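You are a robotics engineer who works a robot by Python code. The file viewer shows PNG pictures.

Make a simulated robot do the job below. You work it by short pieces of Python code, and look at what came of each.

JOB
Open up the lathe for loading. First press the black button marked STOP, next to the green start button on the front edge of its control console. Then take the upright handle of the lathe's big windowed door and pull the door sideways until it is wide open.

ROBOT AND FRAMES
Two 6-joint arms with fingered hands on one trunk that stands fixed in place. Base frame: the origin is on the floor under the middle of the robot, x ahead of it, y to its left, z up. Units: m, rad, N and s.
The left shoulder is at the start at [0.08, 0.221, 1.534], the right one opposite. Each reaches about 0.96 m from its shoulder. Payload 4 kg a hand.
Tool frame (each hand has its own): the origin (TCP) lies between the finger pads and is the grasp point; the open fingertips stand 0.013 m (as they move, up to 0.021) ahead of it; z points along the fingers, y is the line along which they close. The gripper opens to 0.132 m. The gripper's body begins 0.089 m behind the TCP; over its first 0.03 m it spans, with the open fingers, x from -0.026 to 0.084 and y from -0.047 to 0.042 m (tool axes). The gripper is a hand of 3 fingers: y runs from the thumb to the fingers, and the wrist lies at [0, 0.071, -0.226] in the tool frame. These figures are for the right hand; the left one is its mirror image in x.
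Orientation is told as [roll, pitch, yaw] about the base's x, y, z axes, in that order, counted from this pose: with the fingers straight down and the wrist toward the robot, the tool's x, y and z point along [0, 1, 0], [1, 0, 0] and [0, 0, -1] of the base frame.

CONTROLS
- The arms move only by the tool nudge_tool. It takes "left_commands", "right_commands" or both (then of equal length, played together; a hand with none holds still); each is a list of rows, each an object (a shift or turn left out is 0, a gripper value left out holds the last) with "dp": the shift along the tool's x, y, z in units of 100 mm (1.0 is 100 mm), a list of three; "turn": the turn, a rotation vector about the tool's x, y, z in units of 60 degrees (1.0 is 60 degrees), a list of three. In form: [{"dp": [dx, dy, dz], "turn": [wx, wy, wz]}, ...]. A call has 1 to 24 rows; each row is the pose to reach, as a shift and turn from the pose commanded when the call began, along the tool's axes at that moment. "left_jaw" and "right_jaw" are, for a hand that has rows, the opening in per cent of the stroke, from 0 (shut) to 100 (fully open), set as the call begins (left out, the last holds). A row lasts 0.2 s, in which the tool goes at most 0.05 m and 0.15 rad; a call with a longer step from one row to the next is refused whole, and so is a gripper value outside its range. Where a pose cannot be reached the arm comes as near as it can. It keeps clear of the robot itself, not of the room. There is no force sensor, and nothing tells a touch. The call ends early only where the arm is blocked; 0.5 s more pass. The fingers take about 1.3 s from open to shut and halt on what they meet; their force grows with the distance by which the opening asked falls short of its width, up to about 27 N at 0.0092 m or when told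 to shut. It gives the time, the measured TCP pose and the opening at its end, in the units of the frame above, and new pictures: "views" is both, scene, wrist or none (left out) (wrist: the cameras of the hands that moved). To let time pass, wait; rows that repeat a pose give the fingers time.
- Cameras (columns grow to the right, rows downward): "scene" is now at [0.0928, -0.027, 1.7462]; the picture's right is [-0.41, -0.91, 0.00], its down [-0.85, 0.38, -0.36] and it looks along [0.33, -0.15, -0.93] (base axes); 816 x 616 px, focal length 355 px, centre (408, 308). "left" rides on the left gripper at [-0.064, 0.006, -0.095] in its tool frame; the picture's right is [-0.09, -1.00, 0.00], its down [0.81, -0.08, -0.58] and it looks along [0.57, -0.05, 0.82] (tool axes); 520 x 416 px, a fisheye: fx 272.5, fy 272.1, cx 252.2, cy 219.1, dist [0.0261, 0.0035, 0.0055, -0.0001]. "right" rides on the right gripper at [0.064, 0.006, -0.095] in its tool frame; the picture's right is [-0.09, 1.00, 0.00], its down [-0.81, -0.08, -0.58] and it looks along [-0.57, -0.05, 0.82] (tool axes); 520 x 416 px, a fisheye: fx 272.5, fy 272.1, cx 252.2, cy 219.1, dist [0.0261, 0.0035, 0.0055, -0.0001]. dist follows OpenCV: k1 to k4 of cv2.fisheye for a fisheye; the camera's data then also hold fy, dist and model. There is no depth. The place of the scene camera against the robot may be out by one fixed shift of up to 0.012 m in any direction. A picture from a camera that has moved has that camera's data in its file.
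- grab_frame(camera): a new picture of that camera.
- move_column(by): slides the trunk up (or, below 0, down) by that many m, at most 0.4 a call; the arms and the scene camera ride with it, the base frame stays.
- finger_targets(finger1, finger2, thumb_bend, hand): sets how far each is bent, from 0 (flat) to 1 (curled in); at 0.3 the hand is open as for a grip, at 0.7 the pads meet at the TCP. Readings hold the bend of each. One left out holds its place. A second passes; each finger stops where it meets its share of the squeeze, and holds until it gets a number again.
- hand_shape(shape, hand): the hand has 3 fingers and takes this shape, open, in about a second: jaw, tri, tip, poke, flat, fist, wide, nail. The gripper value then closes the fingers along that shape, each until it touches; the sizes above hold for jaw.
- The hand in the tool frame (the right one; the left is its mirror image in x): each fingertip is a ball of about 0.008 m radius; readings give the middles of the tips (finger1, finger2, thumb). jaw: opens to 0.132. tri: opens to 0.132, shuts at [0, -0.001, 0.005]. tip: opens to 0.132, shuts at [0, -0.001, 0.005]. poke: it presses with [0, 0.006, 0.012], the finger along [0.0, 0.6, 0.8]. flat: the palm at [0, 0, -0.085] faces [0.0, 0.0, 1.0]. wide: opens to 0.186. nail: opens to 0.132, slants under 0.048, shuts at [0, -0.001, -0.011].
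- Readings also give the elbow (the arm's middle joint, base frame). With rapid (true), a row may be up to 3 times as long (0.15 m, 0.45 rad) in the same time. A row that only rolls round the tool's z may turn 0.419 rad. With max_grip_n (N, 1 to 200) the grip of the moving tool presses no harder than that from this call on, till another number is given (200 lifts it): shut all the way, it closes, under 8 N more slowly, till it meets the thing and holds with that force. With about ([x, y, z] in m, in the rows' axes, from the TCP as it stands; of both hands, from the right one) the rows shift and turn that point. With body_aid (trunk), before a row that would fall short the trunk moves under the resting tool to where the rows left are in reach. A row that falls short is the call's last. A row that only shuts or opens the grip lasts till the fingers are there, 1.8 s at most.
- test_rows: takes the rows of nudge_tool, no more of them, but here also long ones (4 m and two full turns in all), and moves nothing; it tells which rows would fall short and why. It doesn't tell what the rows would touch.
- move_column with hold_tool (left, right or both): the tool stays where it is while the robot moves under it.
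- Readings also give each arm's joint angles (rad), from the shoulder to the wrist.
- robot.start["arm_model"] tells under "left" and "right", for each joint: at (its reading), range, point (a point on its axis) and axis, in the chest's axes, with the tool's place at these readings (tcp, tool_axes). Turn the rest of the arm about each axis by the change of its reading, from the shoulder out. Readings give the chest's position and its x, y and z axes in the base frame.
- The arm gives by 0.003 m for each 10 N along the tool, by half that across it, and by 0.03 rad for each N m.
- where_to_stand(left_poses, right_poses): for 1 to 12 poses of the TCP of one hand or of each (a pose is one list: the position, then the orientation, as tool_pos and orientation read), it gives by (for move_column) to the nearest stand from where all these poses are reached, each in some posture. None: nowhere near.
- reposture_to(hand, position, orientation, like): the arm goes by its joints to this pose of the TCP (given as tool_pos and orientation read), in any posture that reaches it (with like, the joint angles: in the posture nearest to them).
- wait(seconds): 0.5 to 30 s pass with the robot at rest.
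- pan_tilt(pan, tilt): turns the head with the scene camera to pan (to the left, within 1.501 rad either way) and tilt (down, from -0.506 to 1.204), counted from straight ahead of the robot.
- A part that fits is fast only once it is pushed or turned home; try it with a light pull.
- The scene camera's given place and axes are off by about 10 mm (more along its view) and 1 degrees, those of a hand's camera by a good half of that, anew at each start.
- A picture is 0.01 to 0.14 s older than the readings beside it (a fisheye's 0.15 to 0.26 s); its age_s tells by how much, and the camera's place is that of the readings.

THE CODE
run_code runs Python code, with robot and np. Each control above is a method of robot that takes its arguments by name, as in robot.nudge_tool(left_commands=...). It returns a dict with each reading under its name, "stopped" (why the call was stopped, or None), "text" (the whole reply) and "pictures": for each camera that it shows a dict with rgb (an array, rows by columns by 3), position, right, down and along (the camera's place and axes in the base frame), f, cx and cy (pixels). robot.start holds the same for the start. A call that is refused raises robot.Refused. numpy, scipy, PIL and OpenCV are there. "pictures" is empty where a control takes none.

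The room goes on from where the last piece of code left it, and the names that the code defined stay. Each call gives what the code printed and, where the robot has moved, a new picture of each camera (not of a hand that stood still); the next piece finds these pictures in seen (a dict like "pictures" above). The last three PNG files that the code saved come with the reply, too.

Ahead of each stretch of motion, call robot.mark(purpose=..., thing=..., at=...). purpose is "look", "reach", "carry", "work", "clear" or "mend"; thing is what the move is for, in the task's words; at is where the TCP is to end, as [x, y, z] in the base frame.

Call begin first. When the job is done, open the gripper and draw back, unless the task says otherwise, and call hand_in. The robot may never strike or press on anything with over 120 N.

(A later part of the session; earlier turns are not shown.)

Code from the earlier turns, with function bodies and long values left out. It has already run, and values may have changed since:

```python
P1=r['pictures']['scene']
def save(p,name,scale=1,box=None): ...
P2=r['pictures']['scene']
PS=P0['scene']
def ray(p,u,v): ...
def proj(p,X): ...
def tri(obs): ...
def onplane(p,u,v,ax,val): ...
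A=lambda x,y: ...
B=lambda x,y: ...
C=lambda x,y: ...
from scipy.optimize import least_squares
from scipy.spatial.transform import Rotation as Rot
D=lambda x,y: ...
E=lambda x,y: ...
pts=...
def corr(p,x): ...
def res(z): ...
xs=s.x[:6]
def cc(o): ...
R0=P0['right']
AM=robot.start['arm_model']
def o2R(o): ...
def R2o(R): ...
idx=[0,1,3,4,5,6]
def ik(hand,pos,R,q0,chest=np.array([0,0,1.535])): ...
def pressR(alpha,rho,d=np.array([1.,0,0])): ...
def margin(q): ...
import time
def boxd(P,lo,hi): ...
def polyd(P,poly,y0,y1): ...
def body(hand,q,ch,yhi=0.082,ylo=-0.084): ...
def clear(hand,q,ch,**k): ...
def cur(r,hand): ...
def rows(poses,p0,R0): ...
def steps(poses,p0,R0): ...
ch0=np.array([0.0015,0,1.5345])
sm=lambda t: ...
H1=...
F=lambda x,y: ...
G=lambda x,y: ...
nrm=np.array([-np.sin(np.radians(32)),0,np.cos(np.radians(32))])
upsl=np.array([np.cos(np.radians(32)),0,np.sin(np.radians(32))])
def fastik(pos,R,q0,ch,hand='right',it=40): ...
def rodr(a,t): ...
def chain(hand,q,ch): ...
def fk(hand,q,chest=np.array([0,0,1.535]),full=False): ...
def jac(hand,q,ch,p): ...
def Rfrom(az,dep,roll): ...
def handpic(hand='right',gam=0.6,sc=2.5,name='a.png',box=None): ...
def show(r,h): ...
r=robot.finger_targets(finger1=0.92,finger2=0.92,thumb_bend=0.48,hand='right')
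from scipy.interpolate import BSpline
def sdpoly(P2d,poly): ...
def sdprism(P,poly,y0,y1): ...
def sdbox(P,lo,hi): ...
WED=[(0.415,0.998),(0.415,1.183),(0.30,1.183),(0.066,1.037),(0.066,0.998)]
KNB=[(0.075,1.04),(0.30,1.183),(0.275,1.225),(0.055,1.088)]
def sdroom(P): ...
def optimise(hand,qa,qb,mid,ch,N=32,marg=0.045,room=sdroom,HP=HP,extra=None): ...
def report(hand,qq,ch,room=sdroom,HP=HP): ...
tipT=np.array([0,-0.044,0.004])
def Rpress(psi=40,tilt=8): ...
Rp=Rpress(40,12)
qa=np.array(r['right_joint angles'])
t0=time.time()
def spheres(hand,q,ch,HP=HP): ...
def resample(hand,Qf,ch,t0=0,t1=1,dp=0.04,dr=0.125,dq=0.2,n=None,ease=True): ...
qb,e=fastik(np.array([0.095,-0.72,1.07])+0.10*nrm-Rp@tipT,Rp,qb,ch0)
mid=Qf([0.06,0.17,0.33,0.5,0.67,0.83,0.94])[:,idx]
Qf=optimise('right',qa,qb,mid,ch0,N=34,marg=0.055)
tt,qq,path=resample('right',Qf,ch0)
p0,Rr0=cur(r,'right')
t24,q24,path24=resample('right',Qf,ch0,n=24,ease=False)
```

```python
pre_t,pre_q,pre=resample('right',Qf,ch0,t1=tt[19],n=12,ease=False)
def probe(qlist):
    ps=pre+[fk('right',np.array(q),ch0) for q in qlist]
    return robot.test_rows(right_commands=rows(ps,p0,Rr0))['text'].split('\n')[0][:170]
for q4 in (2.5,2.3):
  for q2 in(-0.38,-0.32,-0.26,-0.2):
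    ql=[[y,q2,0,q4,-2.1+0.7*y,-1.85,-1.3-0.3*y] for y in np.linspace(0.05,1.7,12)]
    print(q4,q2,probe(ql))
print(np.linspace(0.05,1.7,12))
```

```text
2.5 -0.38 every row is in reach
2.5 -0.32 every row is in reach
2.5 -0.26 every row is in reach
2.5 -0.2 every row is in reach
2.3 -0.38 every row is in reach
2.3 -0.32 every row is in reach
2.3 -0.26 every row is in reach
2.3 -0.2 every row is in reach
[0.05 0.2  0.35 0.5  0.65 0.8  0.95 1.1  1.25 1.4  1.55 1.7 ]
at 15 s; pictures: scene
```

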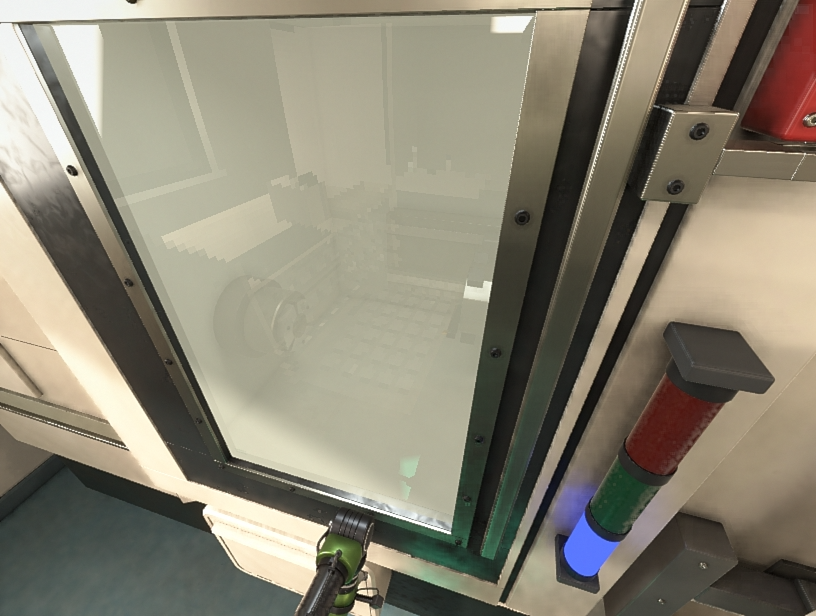

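```python
def ext(q,S):
    lim=-0.378-0.9*np.maximum(0.3-q[:,0],0)-3.5*np.maximum(0.12-q[:,0],0)-20*np.maximum(0.03-q[:,0],0)
    return 25*np.maximum(lim-q[:,1],0)
mid=Qf([0.05,0.14,0.27,0.4,0.53,0.66,0.77,0.87,0.95])[:,idx];mid[:5,0]=0
Qf2=optimise('right',qa,qb,mid,ch0,N=36,marg=0.05,extra=ext)
tt,qq,path=resample('right',Qf2,ch0,dq=0.15);report('right',qq,ch0)
print(len(path),steps(path,p0,Rr0))
sel=list(range(1,17,2))+list(range(17,31))+[34,len(path)-1]
print(len(sel),robot.test_rows(right_commands=rows([path[i] for i in sel],p0,Rr0))['text'])
```

```text
0 [-0.07 -0.93  1.1  -1.82 -1.71  1.34] tcp [-0.031 -0.42   0.969] wr [-0.18 -0.24  0.94] el [-0.2  -0.24  1.28] clr 0.082(21) col 0.051 m 0.22
1 [-0.05 -0.97  1.15 -1.93 -1.77  1.24] tcp [-0.022 -0.401  0.99 ] wr [-0.18 -0.23  0.95] el [-0.21 -0.23  1.29] clr 0.075(21) col 0.047 m 0.18
2 [-0.02 -1.01  1.21 -2.04 -1.82  1.14] tcp [-0.013 -0.382  1.012] wr [-0.18 -0.23  0.96] el [-0.22 -0.23  1.3 ] clr 0.069(20) col 0.044 m 0.15
3 [-0.   -1.04  1.28 -2.15 -1.87  1.03] tcp [-0.003 -0.364  1.034] wr [-0.18 -0.22  0.97] el [-0.22 -0.22  1.31] clr 0.063(24) col 0.039 m 0.11
4 [ 0.01 -1.06  1.35 -2.26 -1.91  0.9 ] tcp [ 0.013 -0.348  1.054] wr [-0.17 -0.22  0.98] el [-0.23 -0.22  1.32] clr 0.052(17) col 0.035 m 0.09
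5 [ 0.02 -1.07  1.43 -2.35 -1.93  0.75] tcp [ 0.036 -0.338  1.073] wr [-0.15 -0.22  0.99] el [-0.23 -0.21  1.32] clr 0.044(17) col 0.034 m 0.08
6 [ 0.02 -1.07  1.51 -2.42 -1.93  0.6 ] tcp [ 0.061 -0.334  1.092] wr [-0.12 -0.22  1.  ] el [-0.23 -0.21  1.32] clr 0.050(17) col 0.033 m 0.08
7 [ 0.02 -1.07  1.6  -2.47 -1.93  0.45] tcp [ 0.085 -0.335  1.113] wr [-0.09 -0.22  1.01] el [-0.23 -0.21  1.32] clr 0.054(24) col 0.033 m 0.08
8 [ 0.02 -1.07  1.7  -2.5  -1.93  0.31] tcp [ 0.104 -0.339  1.138] wr [-0.06 -0.22  1.02] el [-0.23 -0.21  1.32] clr 0.050(24) col 0.033 m 0.08
9 [ 0.02 -1.07  1.8  -2.52 -1.93  0.16] tcp [ 0.118 -0.347  1.167] wr [-0.03 -0.22  1.04] el [-0.23 -0.21  1.32] clr 0.046(16) col 0.033 m 0.08
10 [ 0.02 -1.07  1.89 -2.53 -1.93  0.01] tcp [ 0.127 -0.357  1.197] wr [-0.01 -0.22  1.06] el [-0.23 -0.21  1.32] clr 0.049(25) col 0.033 m 0.08
11 [ 0.02 -1.07  1.98 -2.52 -1.93 -0.13] tcp [ 0.133 -0.369  1.224] wr [ 0.02 -0.22  1.08] el [-0.23 -0.21  1.32] clr 0.052(25) col 0.033 m 0.08
12 [ 0.02 -1.05  2.06 -2.5  -1.92 -0.27] tcp [ 0.138 -0.382  1.247] wr [ 0.04 -0.22  1.1 ] el [-0.23 -0.21  1.31] clr 0.049(26) col 0.033 m 0.08
13 [ 0.02 -1.02  2.13 -2.47 -1.92 -0.4 ] tcp [ 0.143 -0.395  1.264] wr [ 0.07 -0.22  1.12] el [-0.22 -0.21  1.3 ] clr 0.049(26) col 0.033 m 0.09
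14 [ 0.02 -0.97  2.19 -2.44 -1.91 -0.54] tcp [ 0.148 -0.408  1.276] wr [ 0.1  -0.22  1.14] el [-0.21 -0.21  1.29] clr 0.049(26) col 0.034 m 0.10
15 [ 0.02 -0.91  2.24 -2.4  -1.9  -0.67] tcp [ 0.155 -0.42   1.285] wr [ 0.13 -0.22  1.16] el [-0.19 -0.21  1.27] clr 0.050(26) col 0.035 m 0.11
16 [ 0.02 -0.83  2.29 -2.35 -1.89 -0.8 ] tcp [ 0.163 -0.429  1.292] wr [ 0.16 -0.22  1.18] el [-0.17 -0.22  1.25] clr 0.050(26) col 0.036 m 0.11
17 [ 0.02 -0.75  2.33 -2.31 -1.9  -0.92] tcp [ 0.171 -0.437  1.298] wr [ 0.19 -0.22  1.2 ] el [-0.15 -0.22  1.23] clr 0.050(26) col 0.037 m 0.11
18 [ 0.02 -0.67  2.37 -2.27 -1.91 -1.04] tcp [ 0.178 -0.442  1.303] wr [ 0.22 -0.22  1.23] el [-0.12 -0.22  1.22] clr 0.051(26) col 0.038 m 0.10
19 [ 0.03 -0.59  2.41 -2.22 -1.92 -1.14] tcp [ 0.183 -0.447  1.304] wr [ 0.24 -0.23  1.25] el [-0.1  -0.22  1.2 ] clr 0.051(26) col 0.036 m 0.09
20 [ 0.06 -0.51  2.44 -2.17 -1.93 -1.23] tcp [ 0.185 -0.454  1.303] wr [ 0.26 -0.23  1.27] el [-0.07 -0.21  1.19] clr 0.050(26) col 0.032 m 0.08
21 [ 0.12 -0.45  2.47 -2.1  -1.93 -1.31] tcp [ 0.183 -0.463  1.298] wr [ 0.27 -0.24  1.29] el [-0.05 -0.2   1.18] clr 0.050(26) col 0.026 m 0.08
22 [ 0.22 -0.41  2.49 -2.02 -1.92 -1.38] tcp [ 0.172 -0.476  1.289] wr [ 0.28 -0.26  1.31] el [-0.03 -0.2   1.18] clr 0.047(14) col 0.021 m 0.08
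23 [ 0.35 -0.39  2.5  -1.92 -1.89 -1.43] tcp [ 0.153 -0.492  1.276] wr [ 0.27 -0.29  1.32] el [-0.02 -0.18  1.17] clr 0.041(13) col 0.016 m 0.07
24 [ 0.5  -0.38  2.51 -1.82 -1.86 -1.47] tcp [ 0.127 -0.506  1.26 ] wr [ 0.26 -0.32  1.32] el [-0.01 -0.17  1.17] clr 0.033(11) col 0.012 m 0.06
25 [ 0.65 -0.38  2.51 -1.71 -1.83 -1.51] tcp [ 0.101 -0.517  1.243] wr [ 0.24 -0.34  1.32] el [-0.   -0.16  1.17] clr 0.022(11) col 0.012 m 0.06
26 [ 0.8  -0.38  2.51 -1.6  -1.79 -1.54] tcp [ 0.074 -0.524  1.225] wr [ 0.22 -0.37  1.32] el [ 0.01 -0.15  1.17] clr 0.027(11) col 0.018 m 0.06
27 [ 0.94 -0.38  2.5  -1.48 -1.75 -1.57] tcp [ 0.049 -0.53   1.206] wr [ 0.2  -0.39  1.32] el [ 0.02 -0.14  1.17] clr 0.045(11) col 0.030 m 0.07
28 [ 1.09 -0.36  2.49 -1.35 -1.71 -1.61] tcp [ 0.03  -0.538  1.187] wr [ 0.18 -0.41  1.32] el [ 0.04 -0.14  1.17] clr 0.054(26) col 0.046 m 0.08
29 [ 1.22 -0.31  2.47 -1.2  -1.67 -1.66] tcp [ 0.021 -0.552  1.172] wr [ 0.16 -0.43  1.32] el [ 0.05 -0.15  1.17] clr 0.051(26) col 0.063 m 0.09
30 [ 1.32 -0.25  2.45 -1.05 -1.64 -1.73] tcp [ 0.023 -0.573  1.164] wr [ 0.14 -0.45  1.33] el [ 0.07 -0.16  1.16] clr 0.050(26) col 0.080 m 0.11
31 [ 1.39 -0.18  2.43 -0.9  -1.62 -1.79] tcp [ 0.03  -0.597  1.162] wr [ 0.13 -0.48  1.34] el [ 0.07 -0.19  1.16] clr 0.050(26) col 0.097 m 0.14
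32 [ 1.46 -0.11  2.39 -0.76 -1.62 -1.86] tcp [ 0.039 -0.622  1.164] wr [ 0.11 -0.5   1.35] el [ 0.08 -0.22  1.16] clr 0.050(25) col 0.114 m 0.17
33 [ 1.52 -0.04  2.36 -0.61 -1.62 -1.93] tcp [ 0.048 -0.644  1.167] wr [ 0.09 -0.52  1.36] el [ 0.08 -0.24  1.16] clr 0.050(25) col 0.116 m 0.21
34 [ 1.58  0.02  2.32 -0.46 -1.64 -2.  ] tcp [ 0.054 -0.66   1.168] wr [ 0.08 -0.54  1.37] el [ 0.08 -0.27  1.16] clr 0.051(25) col 0.116 m 0.25
35 [ 1.64  0.07  2.27 -0.31 -1.66 -2.06] tcp [ 0.058 -0.672  1.168] wr [ 0.06 -0.56  1.37] el [ 0.07 -0.29  1.16] clr 0.051(25) col 0.116 m 0.23
36 [ 1.7   0.12  2.21 -0.17 -1.68 -2.12] tcp [ 0.063 -0.681  1.168] wr [ 0.03 -0.57  1.38] el [ 0.07 -0.3   1.17] clr 0.050(24) col 0.116 m 0.17
37 [ 1.74  0.17  2.16 -0.03 -1.71 -2.18] tcp [ 0.068 -0.688  1.169] wr [ 0.01 -0.59  1.38] el [ 0.06 -0.32  1.17] clr 0.048(24) col 0.116 m 0.12
38 [ 1.76  0.19  2.12  0.04 -1.72 -2.2 ] tcp [ 0.072 -0.692  1.171] wr [ 0.01 -0.6   1.38] el [ 0.06 -0.33  1.17] clr 0.048(24) col 0.116 m 0.10
39 (np.float64(0.03357189475997534), 0.12325996153220267)
24 every row is in reach
right fingertips at the last pose, as now bent (base frame): [[0.066, -0.683, 1.166], [0.077, -0.702, 1.176], [0.041, -0.722, 1.155]]
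at 15 s; pictures: scene
```

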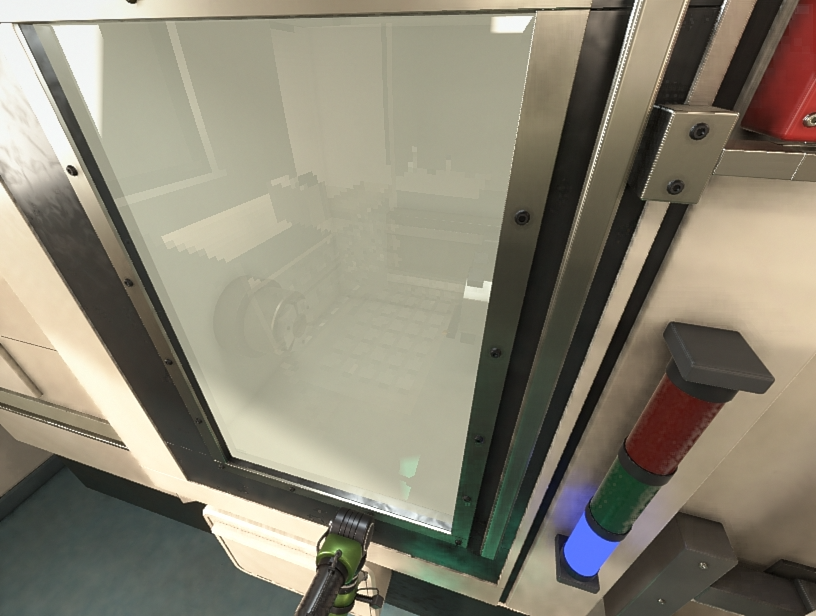

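```python
tsplit=tt[21]
ta,qA,pathA=resample('right',Qf2,ch0,t1=tsplit,dq=0.17,dr=0.135)
print(len(pathA),steps(pathA,p0,Rr0))
rw=rows(pathA,p0,Rr0)
tx=robot.test_rows(right_commands=rw)['text'];print(tx)
if tx.startswith('every row'):
    robot.mark(purpose="reach", thing="black STOP button", at=path[-1][0].tolist())
    r=robot.nudge_tool(right_commands=rw,views='wrist');show(r,'right');print(r['chest position'],qA[-1],pathA[-1][0])
    H4=handpic(gam=0.9)
```

```text
21 (np.float64(0.036673887040645475), 0.13119350647685366)
every row is in reach
right fingertips at the last pose, as now bent (base frame): [[0.175, -0.461, 1.29], [0.19, -0.468, 1.307], [0.147, -0.468, 1.327]]
t 19.7 stopped None
right_tool_pos [0.1824, -0.4652, 1.2978]
right_orientation [-1.327, 0.704, -0.005]
right_grip_width 0.0283
right_shape fingers
right_bend [0.92, 0.92, 0.48]
right_fingertips [[0.012, -0.02, -0.0292], [-0.0114, -0.0199, -0.0302], [-0.0003, -0.0444, 0.0037]]
right_joint angles [0.127, -0.459, 0.0, 2.468, -2.094, -1.925, -1.309]
right_elbow [-0.0513, -0.2038, 1.1831]
right joints allow a turn about the tool's z of [0.175, -1.222]
[0.0021, 0.0003, 1.5359] [ 0.122  -0.4533  0.      2.466  -2.0997 -1.9304 -1.3142] [ 0.1826 -0.463   1.2978]
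at 20 s; pictures: scene, right, a.png
```

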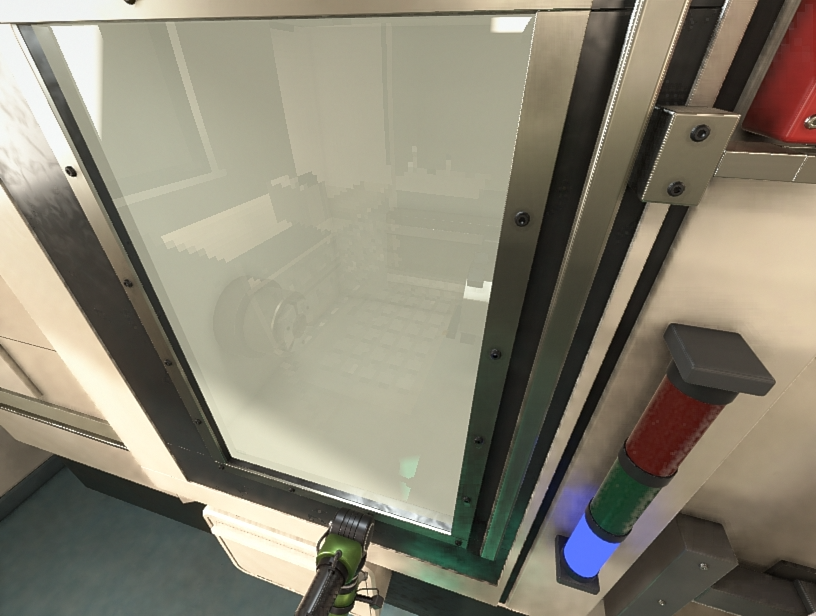

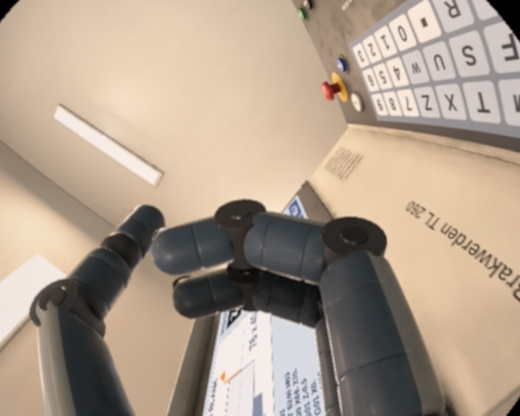

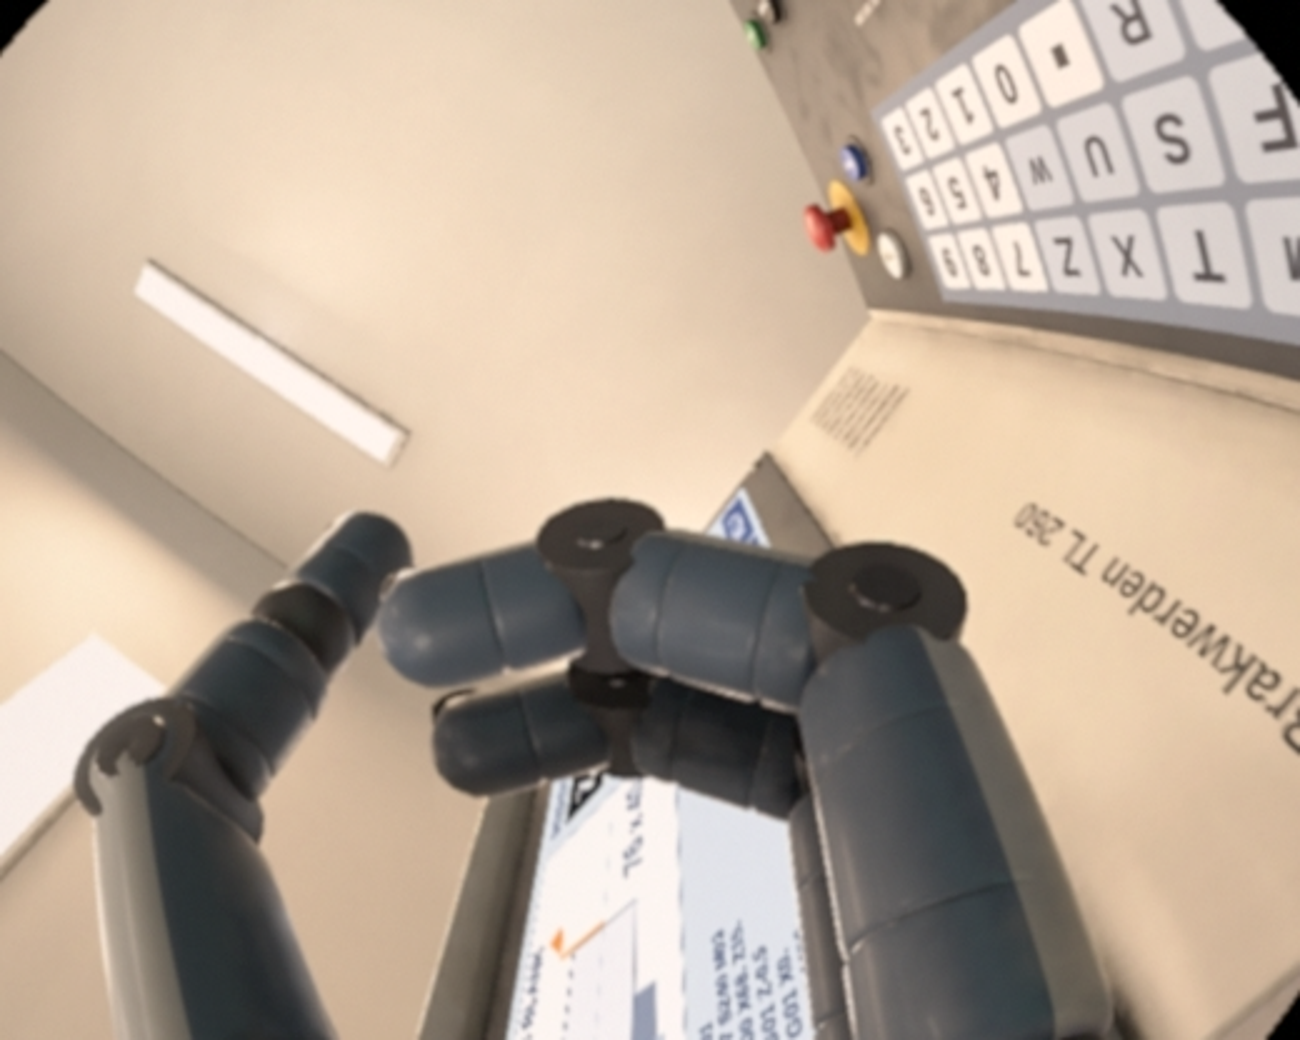

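```python
def onpl(p,u,v,p0,n):
    o,d=ray(p,u,v);return o+d*((p0-o)@n)/(d@n)
F4=lambda x,y:(H4,x/2.5-.5,y/2.5-.5)
pan0=np.array([0.066,0,1.036])
for n,o,h in [('green',F4(755,35),0.01),('black',F4(768,10),0.01),('blue',F4(853,162),0.01),('white',F4(893,255),0.01),('estop',F4(815,227),0.04),('kbcorner',F4(868,310),0),('9',F4(948,262),0),('3',F4(902,138),0)]:
    print(n,onpl(*o,pan0+h*nrm,nrm))
print('kbcorner',tri([F4(868,310),cc(E(656,730))]))
print('screwR',tri([F4(760,463),cc(E(706,569)),F(481,492)]))
for k,a,b in [('9',F4(948,262),D(685,742)),('8',F4(982,260),D(636,764)),('7',F4(1022,262),D(585,786)),('Z',F4(1068,257),D(534,808)),('X',F4(1128,257),D(481,829)),('T',F4(1210,258),D(428,853)),('S',F4(1172,138),D(442,911)),('U',F4(1098,156),D(494,887)),('4',F4(993,182),D(598,841))]:
    X,e=tri([a,cc(b)]);print(k,X,e,'h',(X-pan0)@nrm)
pp,RR=cur(r,'right')
def intool(p,u,v,x):
    o,d=ray(p,u,v);o=RR.T@(o-pp);d=RR.T@d;return o+d*(x-o[0])/d[0]
print('knuckle',intool(*F4(598,535),0.021),'mid',intool(*F4(886,585),0.022),'f1 tip',intool(*F4(440,628),0.012),'thumb tip',intool(*F4(367,555),0))
```

```text
green [ 0.1149 -0.8073  1.0784]
black [ 0.1165 -0.7599  1.0794]
blue [ 0.2069 -0.7299  1.1358]
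white [ 0.2536 -0.7213  1.165 ]
estop [ 0.214  -0.7447  1.1757]
kbcorner [ 0.2918 -0.8363  1.1771]
9 [ 0.2661 -0.6761  1.1611]
3 [ 0.2123 -0.6784  1.1274]
kbcorner (array([ 0.3036, -0.8824,  1.1688]), [[-0.2, -0.1], [-0.2, -0.0]])
screwR (array([ 0.3038, -0.868 ,  1.3222]), [[-3.0, 1.3], [-2.5, 1.1], [-1.0, -0.8]])
9 [ 0.2736 -0.7076  1.1514] [[-1.6, -1.0], [-1.1, -0.7]] h -0.012191774595329526
8 [ 0.2741 -0.6715  1.1504] [[-2.5, -1.4], [-1.6, -0.8]] h -0.013294701691126483
7 [ 0.2738 -0.6311  1.1529] [[-3.5, -1.8], [-2.1, -0.9]] h -0.01092958987211389
Z [ 0.2736 -0.5959  1.1517] [[-3.7, -1.6], [-2.0, -0.7]] h -0.011897364863600208
X [ 0.2739 -0.5584  1.1525] [[-4.3, -1.4], [-2.1, -0.4]] h -0.011358476418730551
T [ 0.2722 -0.5177  1.155 ] [[-6.7, -1.1], [-2.8, -0.0]] h -0.008345160537516398
S [ 0.2434 -0.5202  1.136 ] [[-5.1, -1.2], [-2.0, -0.4]] h -0.009172249913995569
U [ 0.245  -0.56    1.1332] [[-3.8, -1.6], [-1.7, -0.7]] h -0.01240333159966195
4 [ 0.2454 -0.6368  1.1319] [[-2.2, -1.4], [-1.2, -0.8]] h -0.013686053870636527
knuckle [ 0.021  -0.0007 -0.0334] mid [ 0.022   0.0279 -0.0473] f1 tip [ 0.012  -0.0209 -0.0373] thumb tip [ 0.     -0.0464 -0.0025]
at 20 s; pictures: none, as the robot has not moved
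```

```python
WED=[(0.415,0.998),(0.415,1.178),(0.303,1.178),(0.066,1.035),(0.066,0.998)]
HP=np.array([[0.064,0.006,-0.105,0.03],[0,-0.044,0.004,0.01],[0,-0.065,-0.04,0.012],[0,-0.045,-0.08,0.015]]+[[x,y,z,0.012] for x in(-0.012,0.012) for y,z in((-0.02,-0.03),(0.0,-0.026),(0.03,-0.04),(0.04,-0.08))])
Rp=Rpress(35,10)
bt=np.array([0.115,-0.775,1.072])
qb,e=fastik(bt+0.08*nrm-Rp@tipT,Rp,qb,ch0);print(qb)
qa2=np.array(r['right_joint angles'])
mid=qq[[22,24,27,30,34]][:,idx]
Qf3=optimise('right',qa2,qb,mid,ch0,N=24,marg=0.05,extra=ext,HP=HP)
tb,qB,pathB=resample('right',Qf3,ch0,dq=0.15,dr=0.13);report('right',qB,ch0,HP=HP)
p0,Rr0=cur(r,'right');rw=rows(pathB,p0,Rr0);print(len(rw),steps(pathB,p0,Rr0))
tx=robot.test_rows(right_commands=rw)['text'];print(tx)
```

```text
[ 1.6612  0.3308  0.      1.8988 -0.0371 -1.7039 -2.0801]
0 [ 0.13 -0.45  2.45 -2.1  -1.91 -1.37] tcp [ 0.183 -0.464  1.295] wr [ 0.28 -0.25  1.29] el [-0.05 -0.2   1.18] clr 0.051(23) col 0.025 m 0.10
1 [ 0.14 -0.41  2.46 -2.11 -1.92 -1.51] tcp [ 0.177 -0.461  1.293] wr [ 0.28 -0.25  1.3 ] el [-0.03 -0.2   1.18] clr 0.052(14) col 0.029 m 0.08
2 [ 0.23 -0.39  2.49 -2.06 -1.93 -1.59] tcp [ 0.159 -0.467  1.286] wr [ 0.28 -0.27  1.31] el [-0.03 -0.2   1.17] clr 0.048(14) col 0.025 m 0.08
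3 [ 0.36 -0.38  2.5  -1.97 -1.91 -1.62] tcp [ 0.135 -0.481  1.274] wr [ 0.27 -0.29  1.32] el [-0.02 -0.18  1.17] clr 0.042(13) col 0.017 m 0.07
4 [ 0.51 -0.38  2.51 -1.87 -1.87 -1.64] tcp [ 0.111 -0.495  1.26 ] wr [ 0.26 -0.32  1.32] el [-0.01 -0.17  1.17] clr 0.032(11) col 0.012 m 0.06
5 [ 0.65 -0.38  2.51 -1.77 -1.83 -1.65] tcp [ 0.087 -0.506  1.246] wr [ 0.24 -0.35  1.32] el [-0.   -0.16  1.17] clr 0.022(11) col 0.012 m 0.06
6 [ 0.79 -0.38  2.5  -1.66 -1.78 -1.65] tcp [ 0.063 -0.516  1.231] wr [ 0.22 -0.37  1.32] el [ 0.01 -0.15  1.17] clr 0.027(11) col 0.018 m 0.06
7 [ 0.93 -0.38  2.5  -1.55 -1.74 -1.66] tcp [ 0.039 -0.524  1.215] wr [ 0.2  -0.39  1.32] el [ 0.02 -0.14  1.17] clr 0.043(11) col 0.028 m 0.07
8 [ 1.08 -0.37  2.49 -1.43 -1.69 -1.67] tcp [ 0.018 -0.531  1.198] wr [ 0.18 -0.41  1.32] el [ 0.03 -0.13  1.17] clr 0.067(11) col 0.042 m 0.07
9 [ 1.22 -0.35  2.48 -1.3  -1.64 -1.68] tcp [ 0.    -0.541  1.181] wr [ 0.15 -0.43  1.32] el [ 0.05 -0.13  1.17] clr 0.084(26) col 0.058 m 0.09
10 [ 1.34 -0.31  2.46 -1.15 -1.6  -1.71] tcp [-0.009 -0.556  1.167] wr [ 0.13 -0.44  1.32] el [ 0.06 -0.15  1.17] clr 0.081(26) col 0.073 m 0.11
11 [ 1.42 -0.25  2.43 -1.01 -1.58 -1.75] tcp [-0.006 -0.579  1.158] wr [ 0.12 -0.47  1.33] el [ 0.07 -0.17  1.16] clr 0.077(26) col 0.086 m 0.14
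12 [ 1.48 -0.17  2.39 -0.87 -1.56 -1.8 ] tcp [ 0.006 -0.609  1.155] wr [ 0.1  -0.49  1.33] el [ 0.08 -0.19  1.16] clr 0.073(26) col 0.101 m 0.18
13 [ 1.51 -0.08  2.34 -0.72 -1.57 -1.86] tcp [ 0.024 -0.641  1.158] wr [ 0.1  -0.52  1.35] el [ 0.08 -0.23  1.16] clr 0.071(26) col 0.116 m 0.23
14 [ 1.55  0.    2.29 -0.58 -1.58 -1.92] tcp [ 0.039 -0.67   1.162] wr [ 0.09 -0.54  1.36] el [ 0.08 -0.26  1.16] clr 0.071(7) col 0.116 m 0.28
15 [ 1.61  0.09  2.22 -0.44 -1.6  -1.97] tcp [ 0.047 -0.693  1.166] wr [ 0.07 -0.57  1.37] el [ 0.08 -0.29  1.16] clr 0.065(6) col 0.116 m 0.26
16 [ 1.65  0.17  2.14 -0.3  -1.64 -2.01] tcp [ 0.054 -0.714  1.166] wr [ 0.05 -0.6   1.37] el [ 0.07 -0.32  1.17] clr 0.057(6) col 0.116 m 0.21
17 [ 1.68  0.24  2.05 -0.18 -1.67 -2.05] tcp [ 0.068 -0.731  1.164] wr [ 0.04 -0.63  1.37] el [ 0.07 -0.35  1.18] clr 0.046(4) col 0.116 m 0.19
18 [ 1.67  0.3   1.95 -0.08 -1.69 -2.07] tcp [ 0.09  -0.744  1.16 ] wr [ 0.03 -0.66  1.37] el [ 0.06 -0.37  1.19] clr 0.036(17) col 0.116 m 0.20
19 [ 1.66  0.33  1.9  -0.04 -1.7  -2.08] tcp [ 0.103 -0.749  1.159] wr [ 0.04 -0.67  1.37] el [ 0.07 -0.38  1.19] clr 0.025(17) col 0.116 m 0.21
20 (np.float64(0.036758933906321865), 0.12379621952172555)
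every row is in reach
right fingertips at the last pose, as now bent (base frame): [[0.068, -0.745, 1.171], [0.078, -0.764, 1.183], [0.072, -0.774, 1.14]]
at 20 s; pictures: scene
```

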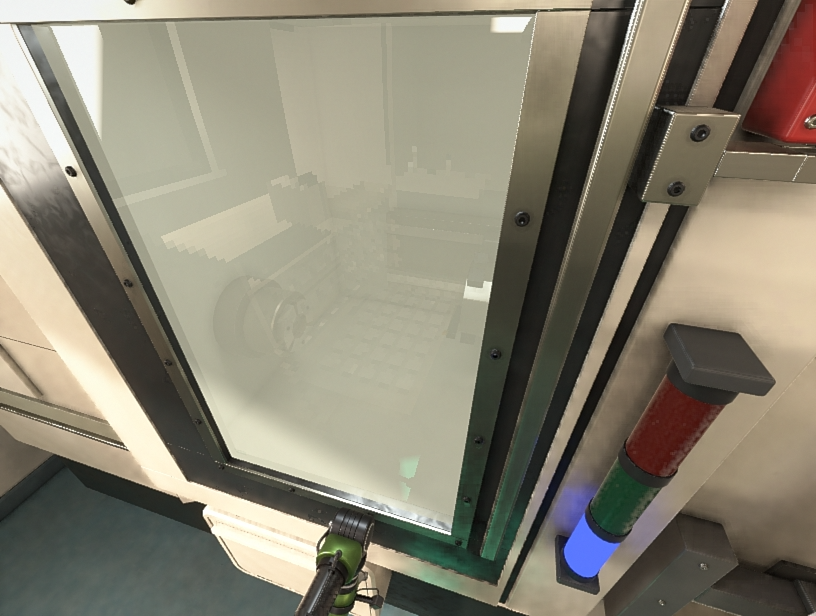

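```python
def spheres(hand,q,ch,HP=HP):
    p,R,J,As=chain(hand,q,ch);t6=np.linspace(0,1,5)[:,None];t7=np.linspace(0,1,7)[:,None];t4=np.linspace(0,1,4)[:,None]
    a=(J[4]-J[5])/np.linalg.norm(J[4]-J[5]);f0=J[4]+a*0.07
    P=np.vstack([J[1]*(1-t6)+J[3]*t6,f0*(1-t7)+J[5]*t7,J[5]*(1-t4)+(p+R@[0,0,-0.11])*t4,p+HP[:,:3]@R.T])
    return P,np.r_[[0.05]*5,0.05,0.05,0.047,0.04,0.035,0.04,0.052,[0.047]*4,HP[:,3]],p,R,J
crank=np.array([0.105,-0.47,1.11])
for dz in (0,0.045):
  for h in(0.08,0.0):
    ch=ch0+[0,0,dz];q,e=fastik(bt+h*nrm-Rp@tipT,Rp,qb,ch);P,rad,p,R,J=spheres('right',q,ch,HP)
    print(dz,h,np.round(q,2),'el',J[3],'crank gap',(np.linalg.norm(P-crank,axis=1)-rad).min(),'zone',(sdroom(P[:16])-rad[:16]).min())
print([round((np.linalg.norm(spheres('right',q,ch0,HP)[0]-crank,axis=1)-spheres('right',q,ch0,HP)[1]).min(),3) for q in qB])
print([round((sdroom(spheres('right',q,ch0,HP)[0])-spheres('right',q,ch0,HP)[1]).min(),3) for q in qB])
```

```text
0 0.08 [ 1.66  0.33  0.    1.9  -0.04 -1.7  -2.08] el [ 0.0653 -0.3779  1.1924] crank gap 0.04637231233199117 zone 0.030807414744272885
0 0.0 [ 1.57  0.25  0.    1.8  -0.08 -1.53 -1.99] el [ 0.08   -0.3492  1.1804] crank gap 0.03514293645180036 zone 0.00256270227483521
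0.045 0.08 [ 1.66  0.27  0.    1.83 -0.04 -1.58 -2.08] el [ 0.067  -0.3585  1.2291] crank gap 0.07895738894586225 zone 0.055448044187873635
0.045 0.0 [ 1.57  0.21  0.    1.71 -0.08 -1.4  -1.98] el [ 0.0799 -0.3364  1.221 ] crank gap 0.0652132074610302 zone 0.015642630984665937
[np.float64(0.178), np.float64(0.184), np.float64(0.173), np.float64(0.154), np.float64(0.136), np.float64(0.12), np.float64(0.108), np.float64(0.1), np.float64(0.097), np.float64(0.1), np.float64(0.106), np.float64(0.112), np.float64(0.115), np.float64(0.108), np.float64(0.093), np.float64(0.077), np.float64(0.068), np.float64(0.057), np.float64(0.049), np.float64(0.046)]
[np.float64(0.051), np.float64(0.052), np.float64(0.048), np.float64(0.042), np.float64(0.032), np.float64(0.022), np.float64(0.027), np.float64(0.043), np.float64(0.067), np.float64(0.084), np.float64(0.081), np.float64(0.077), np.float64(0.073), np.float64(0.058), np.float64(0.042), np.float64(0.033), np.float64(0.022), np.float64(0.023), np.float64(0.029), np.float64(0.025)]
at 20 s; pictures: none, as the robot has not moved
```

```python
robot.mark(purpose="reach", thing="black STOP button", at=pathB[-1][0].tolist())
r=robot.nudge_tool(right_commands=rw,views='wrist');show(r,'right');print(r['chest position'],qB[-1],pathB[-1][0])
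H5=handpic(gam=0.9);r5=r
```

```text
t 25.1 stopped None
right_tool_pos [0.1038, -0.7484, 1.1588]
right_orientation [-0.47, -0.356, 0.642]
right_grip_width 0.0283
right_shape fingers
right_bend [0.92, 0.92, 0.48]
right_fingertips [[0.012, -0.02, -0.0292], [-0.0114, -0.0199, -0.0302], [-0.0003, -0.0444, 0.0037]]
right_joint angles [1.665, 0.326, 0.0, 1.909, -0.035, -1.707, -2.077]
right_elbow [0.0651, -0.3764, 1.192]
right joints allow a turn about the tool's z of [0.524, -0.873]
[0.0008, -0.0032, 1.5364] [ 1.6612  0.3308  0.      1.8988 -0.0371 -1.7039 -2.0801] [ 0.1034 -0.7495  1.1586]
at 25 s; pictures: scene, right, a.png
```

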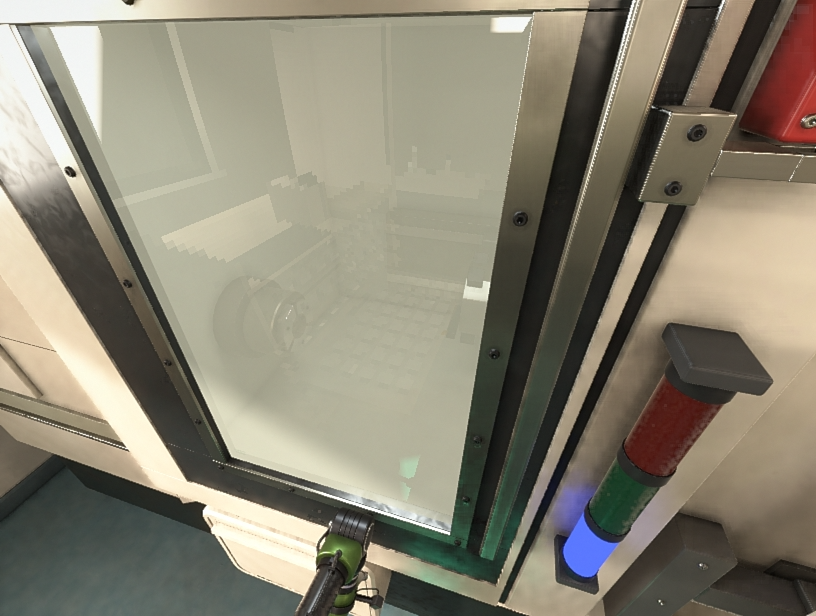

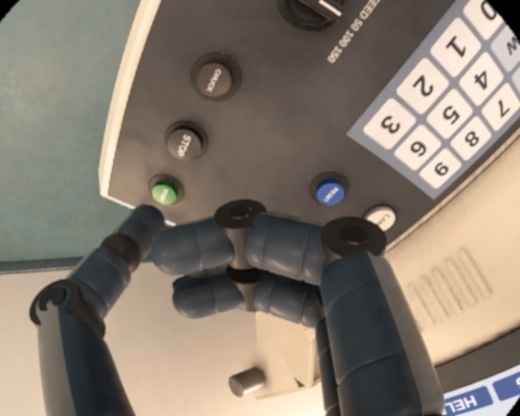

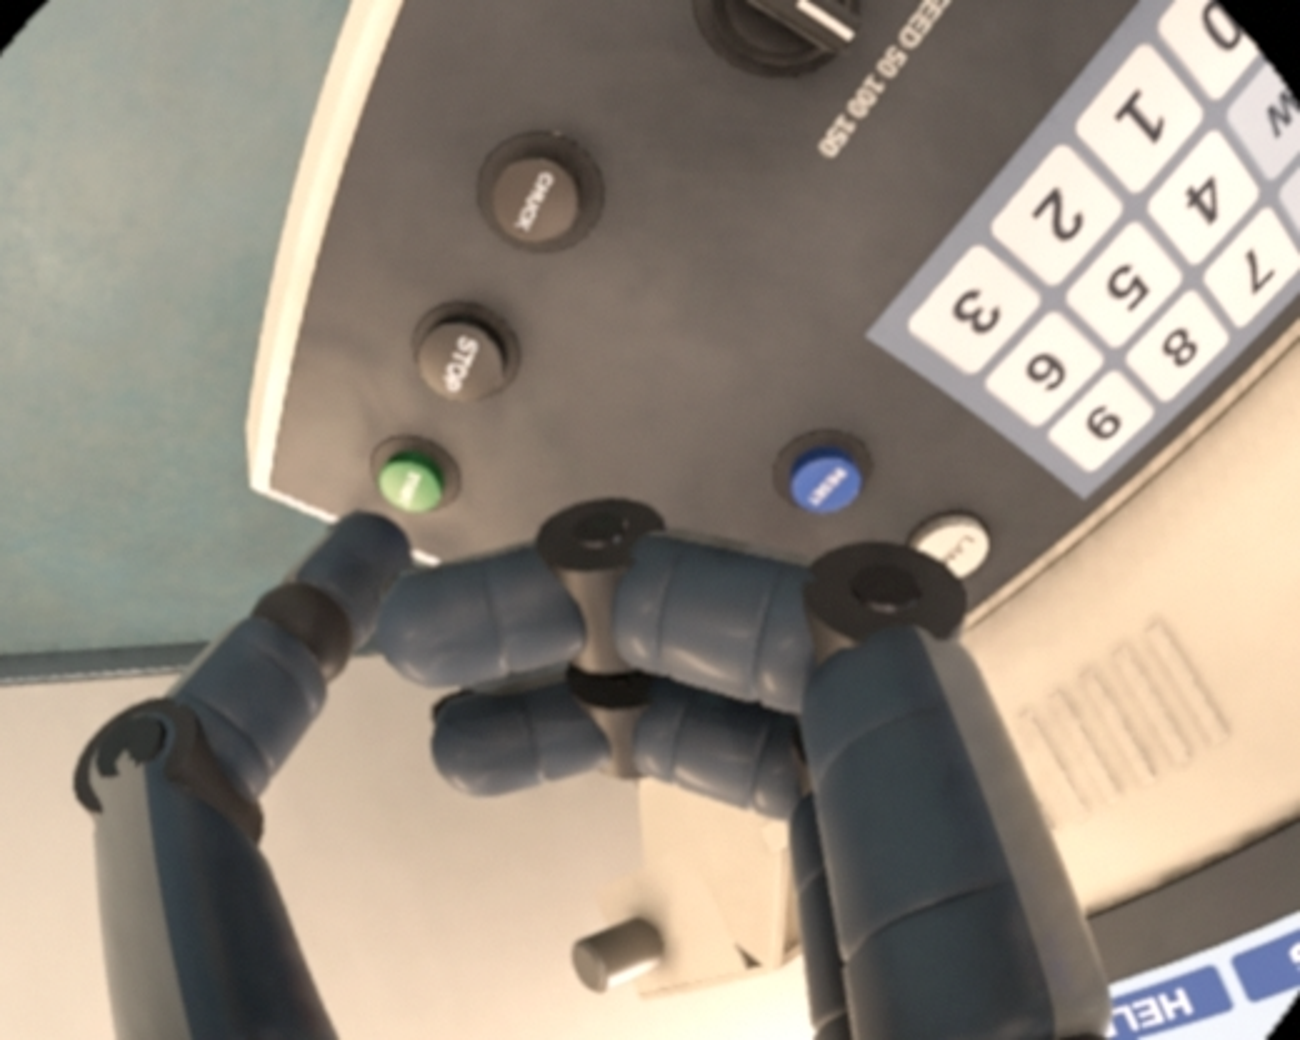

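```python
F5=lambda x,y:(H5,x/2.5-.5,y/2.5-.5)
pts2=dict(pts)
pts2['conscrew']=pts['conscrew']+[F(864,676)];pts2['conbackbot']=pts['conbackbot']+[F(1028,277)]
pts2['mountscrew2']=pts['mountscrew2']+[F(1087,305)];pts2['mountscrew3']=pts['mountscrew3']+[F(1135,116)]
pts2.update(k9=[F5(1102,422),F4(948,262),D(685,742)],k8=[F5(1179,347),F4(982,260),D(636,764)],k7=[F5(1255,270),F4(1022,262),D(585,786)],
 k6=[F5(1045,372),F4(927,200),D(697,797)],k5=[F5(1126,288),F4(957,192),D(648,819)],k4=[F5(1205,201),F4(993,182),D(598,841)],
 k3=[F5(975,312),F4(902,138)],k2=[F5(1058,215),F4(930,124)],k1=[F5(1141,119),F4(964,106)],
 kZ=[F4(1068,257),D(534,808)],kX=[F4(1128,257),D(481,829)],kT=[F4(1210,258),D(428,853)],kS=[F4(1172,138),D(442,911)],kU=[F4(1098,156),D(494,887)],
 kc1=[F5(865,335),F4(873,108)],kc2=[F5(1083,497),F4(943,300),D(714,692)],blue=[F5(826,480),F4(850,162)],white=[F5(952,545),F4(889,255)],green=[F5(411,481),F4(752,35)],stop=[F5(460,361),F4(764,10)],
 screwR=[F4(760,463),E(706,569),F(481,492)],visorL=[F(797,868),E(456,400)],visorR=[F(488,683),E(930,104)],plateR=[F5(270,487),G(1466,648)],
 dot=[(R0,153,57.5),(PS,419,421)])
# fingertip sightings: picture, tool-frame ball centre
cam_t=np.array([0.064,0.006,-0.095])
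def tipobs(p,rr,pix):
    pp,RR=cur(rr,'right');return [(p,pp+RR@np.array(t),(x/2.5-.5,y/2.5-.5)) for t,(x,y) in pix]
r_h1={'right_tool_pos':[-0.0361,-0.4294,0.9582],'right_orientation':[-1.651,0.112,0.957]}
tips=tipobs(H1,r_h1,[([-0.0003,-0.0751,0.0036],(234,570)),([0.0121,0.0742,0.0045],(1030,447)),([-0.0125,0.074,0.0046],(1002,549))])
tips+=tipobs(H5,r5,[([-0.0003,-0.0444,0.0037],(364,558)),([0.012,-0.02,-0.0292],(440,630)),([-0.0114,-0.0199,-0.0302],(482,745))])
for p,X,uv in tips:print('tip raw',proj(p,X)-uv)
names=list(pts2);onpanel=[n for n in names if n[0]=='k' and n!='kb']+['G','N','M']
def cx(p,z): return corr(p,z[6:12] if p.get('model')=='fisheye' else z[:6])
cams={id(p):p for p in (PS,P1,P2,H1,H4,H5,R0)}
def res(z,wt=1.0):
    X=z[14:].reshape(-1,3);out=[];Cc={k:cx(p,z) for k,p in cams.items()}
    for n,Xi in zip(names,X):
        for p,u,v in pts2[n]: out+=list((proj(Cc[id(p)],Xi)-[u,v])/0.7)
    Xd=dict(zip(names,X))
    for a,b in [('s2','s3'),('s3','s4'),('s4','s5'),('mountscrew','mountscrew2'),('mountscrew2','mountscrew3')]: out+=list((Xd[a]-Xd[b])[:2]/0.001)
    n_=np.array([-np.sin(z[12]),0,np.cos(z[12])])
    out+=[((Xd[n]-pan0)@n_-z[13])/0.0015 for n in onpanel]
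    out+=[(Xd['green']-Xd['stop'])@n_/0.002,(Xd['blue']-Xd['stop'])@n_/0.002]
    for p,Xt,uv in tips: out+=list(wt*(proj(Cc[id(p)],Xt)-uv)/2.0)
    out+=list(z[:3]/0.015)+list(z[3:6]/0.008)+list(z[6:9]/0.008)+list(z[9:12]/0.004)
    return np.array(out)
z0=np.r_[xs,np.zeros(6),np.radians(32),0,np.concatenate([tri(pts2[n])[0] for n in names])]
for wt in (0.0,1.0):
    s=least_squares(res,z0,loss='soft_l1',args=(wt,));zf=s.x
    print('wt',wt,zf[:6],zf[6:12],np.degrees(zf[12]),zf[13],np.sqrt(np.mean(s.fun**2)))
    Xd=dict(zip(names,zf[14:].reshape(-1,3)));n_=np.array([-np.sin(zf[12]),0,np.cos(zf[12])])
    for n in('stop','green','blue','white','plateR','k9','conscrew','s3','hbL','hbR'):print('  ',n,Xd[n],(Xd[n]-pan0)@n_-zf[13])
    print([np.round(proj(cx(p,zf),X)-uv,1).tolist() for p,X,uv in tips])
```

```text
tip raw [  9.6239 -10.0925]
tip raw [ 4.5595 -9.3187]
tip raw [ 4.9186 -5.2702]
tip raw [13.8143 -6.8386]
tip raw [ 14.6427 -15.0478]
tip raw [ 12.4466 -11.054 ]
wt 0.0 [-0.0014  0.0118 -0.0008  0.0089 -0.0014  0.0008] [ 0.006  -0.0076  0.0042  0.0003  0.0004 -0.0009] 30.766208643648827 -0.004892287887952634 0.5368543597556313
   stop [ 0.1084 -0.7869  1.0651] 0.008250939068545612
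   green [ 0.108  -0.8384  1.0653] 0.008547108309845642
   blue [ 0.2079 -0.7671  1.1239] 0.007808693226738488
   white [ 0.2599 -0.7655  1.1529] 0.0061074182022069455
   plateR [ 0.067  -0.875   1.0355] 0.003966245160671151
   k9 [ 0.2722 -0.6977  1.1532] 9.449009311142398e-05
   conscrew [ 0.3018 -0.4164  1.324 ] 0.13176240395804203
   s3 [0.4718 0.0142 1.3575] 0.07353916631279678
   hbL [ 0.4332 -0.0274  1.0955] -0.1318481018388455
   hbR [ 0.4415 -0.0501  1.0792] -0.15007345057797544
[[12.2, -8.8], [4.8, -9.3], [5.6, -5.3], [16.0, -5.7], [16.6, -14.6], [14.4, -10.9]]
wt 1.0 [-0.0019  0.0098 -0.0014  0.0093 -0.0018  0.0009] [ 0.0023 -0.0121  0.0074  0.0058 -0.0037  0.0022] 30.85009039168679 -0.006505201013134432 0.6155042328440852
   stop [ 0.1128 -0.7823  1.0656] 0.00791793455448525
   green [ 0.1123 -0.8331  1.0656] 0.00820288137187176
   blue [ 0.2102 -0.7634  1.1234] 0.007609156106540937
   white [ 0.261 -0.762  1.152] 0.006063308481599106
   plateR [ 0.0722 -0.8718  1.0337] 0.0013298343347411257
   k9 [ 0.2731 -0.6957  1.1523] 0.00018228572074109085
   conscrew [ 0.3031 -0.4168  1.3224] 0.13080991798747652
   s3 [0.4715 0.0148 1.3581] 0.0750568015001996
   hbL [ 0.4329 -0.0267  1.0965] -0.12972598312667247
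   hbR [ 0.4412 -0.0493  1.0802] -0.14792055447277375
[[1.2, -0.9], [0.0, -3.4], [0.7, 1.7], [4.0, 2.5], [-0.7, -2.2], [0.2, 0.4]]
at 25 s; pictures: none, as the robot has not moved
```

```python
nrm=np.array([-np.sin(np.radians(31)),0,np.cos(np.radians(31))]);upsl=np.array([nrm[2],0,-nrm[0]])
bt=Xd['stop'].copy()
tipT=np.array(r['right_fingertips'][2])
p0,Rr0=cur(r,'right')
tgt=bt+nrm*(0.008+0.015)-Rr0@tipT
def line(p0,R0,p1,R1,fr):
    rv=Rot.from_matrix(R0.T@R1).as_rotvec()
    return [(p0+(p1-p0)*f,R0@Rot.from_rotvec(rv*f).as_matrix()) for f in fr]
ps=line(p0,Rr0,tgt,Rr0,[0.2,0.55,0.85,1]);rw=rows(ps,p0,Rr0)
print(tgt-p0,robot.test_rows(right_commands=rw)['text'])
robot.mark(purpose="reach", thing="black STOP button", at=tgt.tolist())
r=robot.nudge_tool(right_commands=rw,views='wrist');show(r,'right')
H6=handpic(gam=0.9);r6=r
pp,RR=cur(r,'right');print('thumb',pp+RR@np.array(r['right_fingertips'][2]),'pred stop px',(proj(cx(H6,zf),bt)+.5)*2.5)
```

```text
[ 0.0284 -0.0081 -0.0551] every row is in reach
right fingertips at the last pose, as now bent (base frame): [[0.097, -0.753, 1.116], [0.106, -0.772, 1.128], [0.1, -0.782, 1.085]]
t 26.3 stopped None
right_tool_pos [0.1328, -0.7567, 1.103]
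right_orientation [-0.471, -0.358, 0.643]
right_grip_width 0.0283
right_shape fingers
right_bend [0.92, 0.92, 0.48]
right_fingertips [[0.012, -0.02, -0.0292], [-0.0114, -0.0199, -0.0302], [-0.0003, -0.0444, 0.0037]]
right_joint angles [1.6, 0.272, 0.0, 1.806, -0.068, -1.555, -2.016]
right_elbow [0.0797, -0.3587, 1.1854]
right joints allow a turn about the tool's z of [0.698, -0.873]
thumb [ 0.1016 -0.7825  1.0845] pred stop px [403.8566 485.4589]
at 26 s; pictures: scene, right, a.png
```

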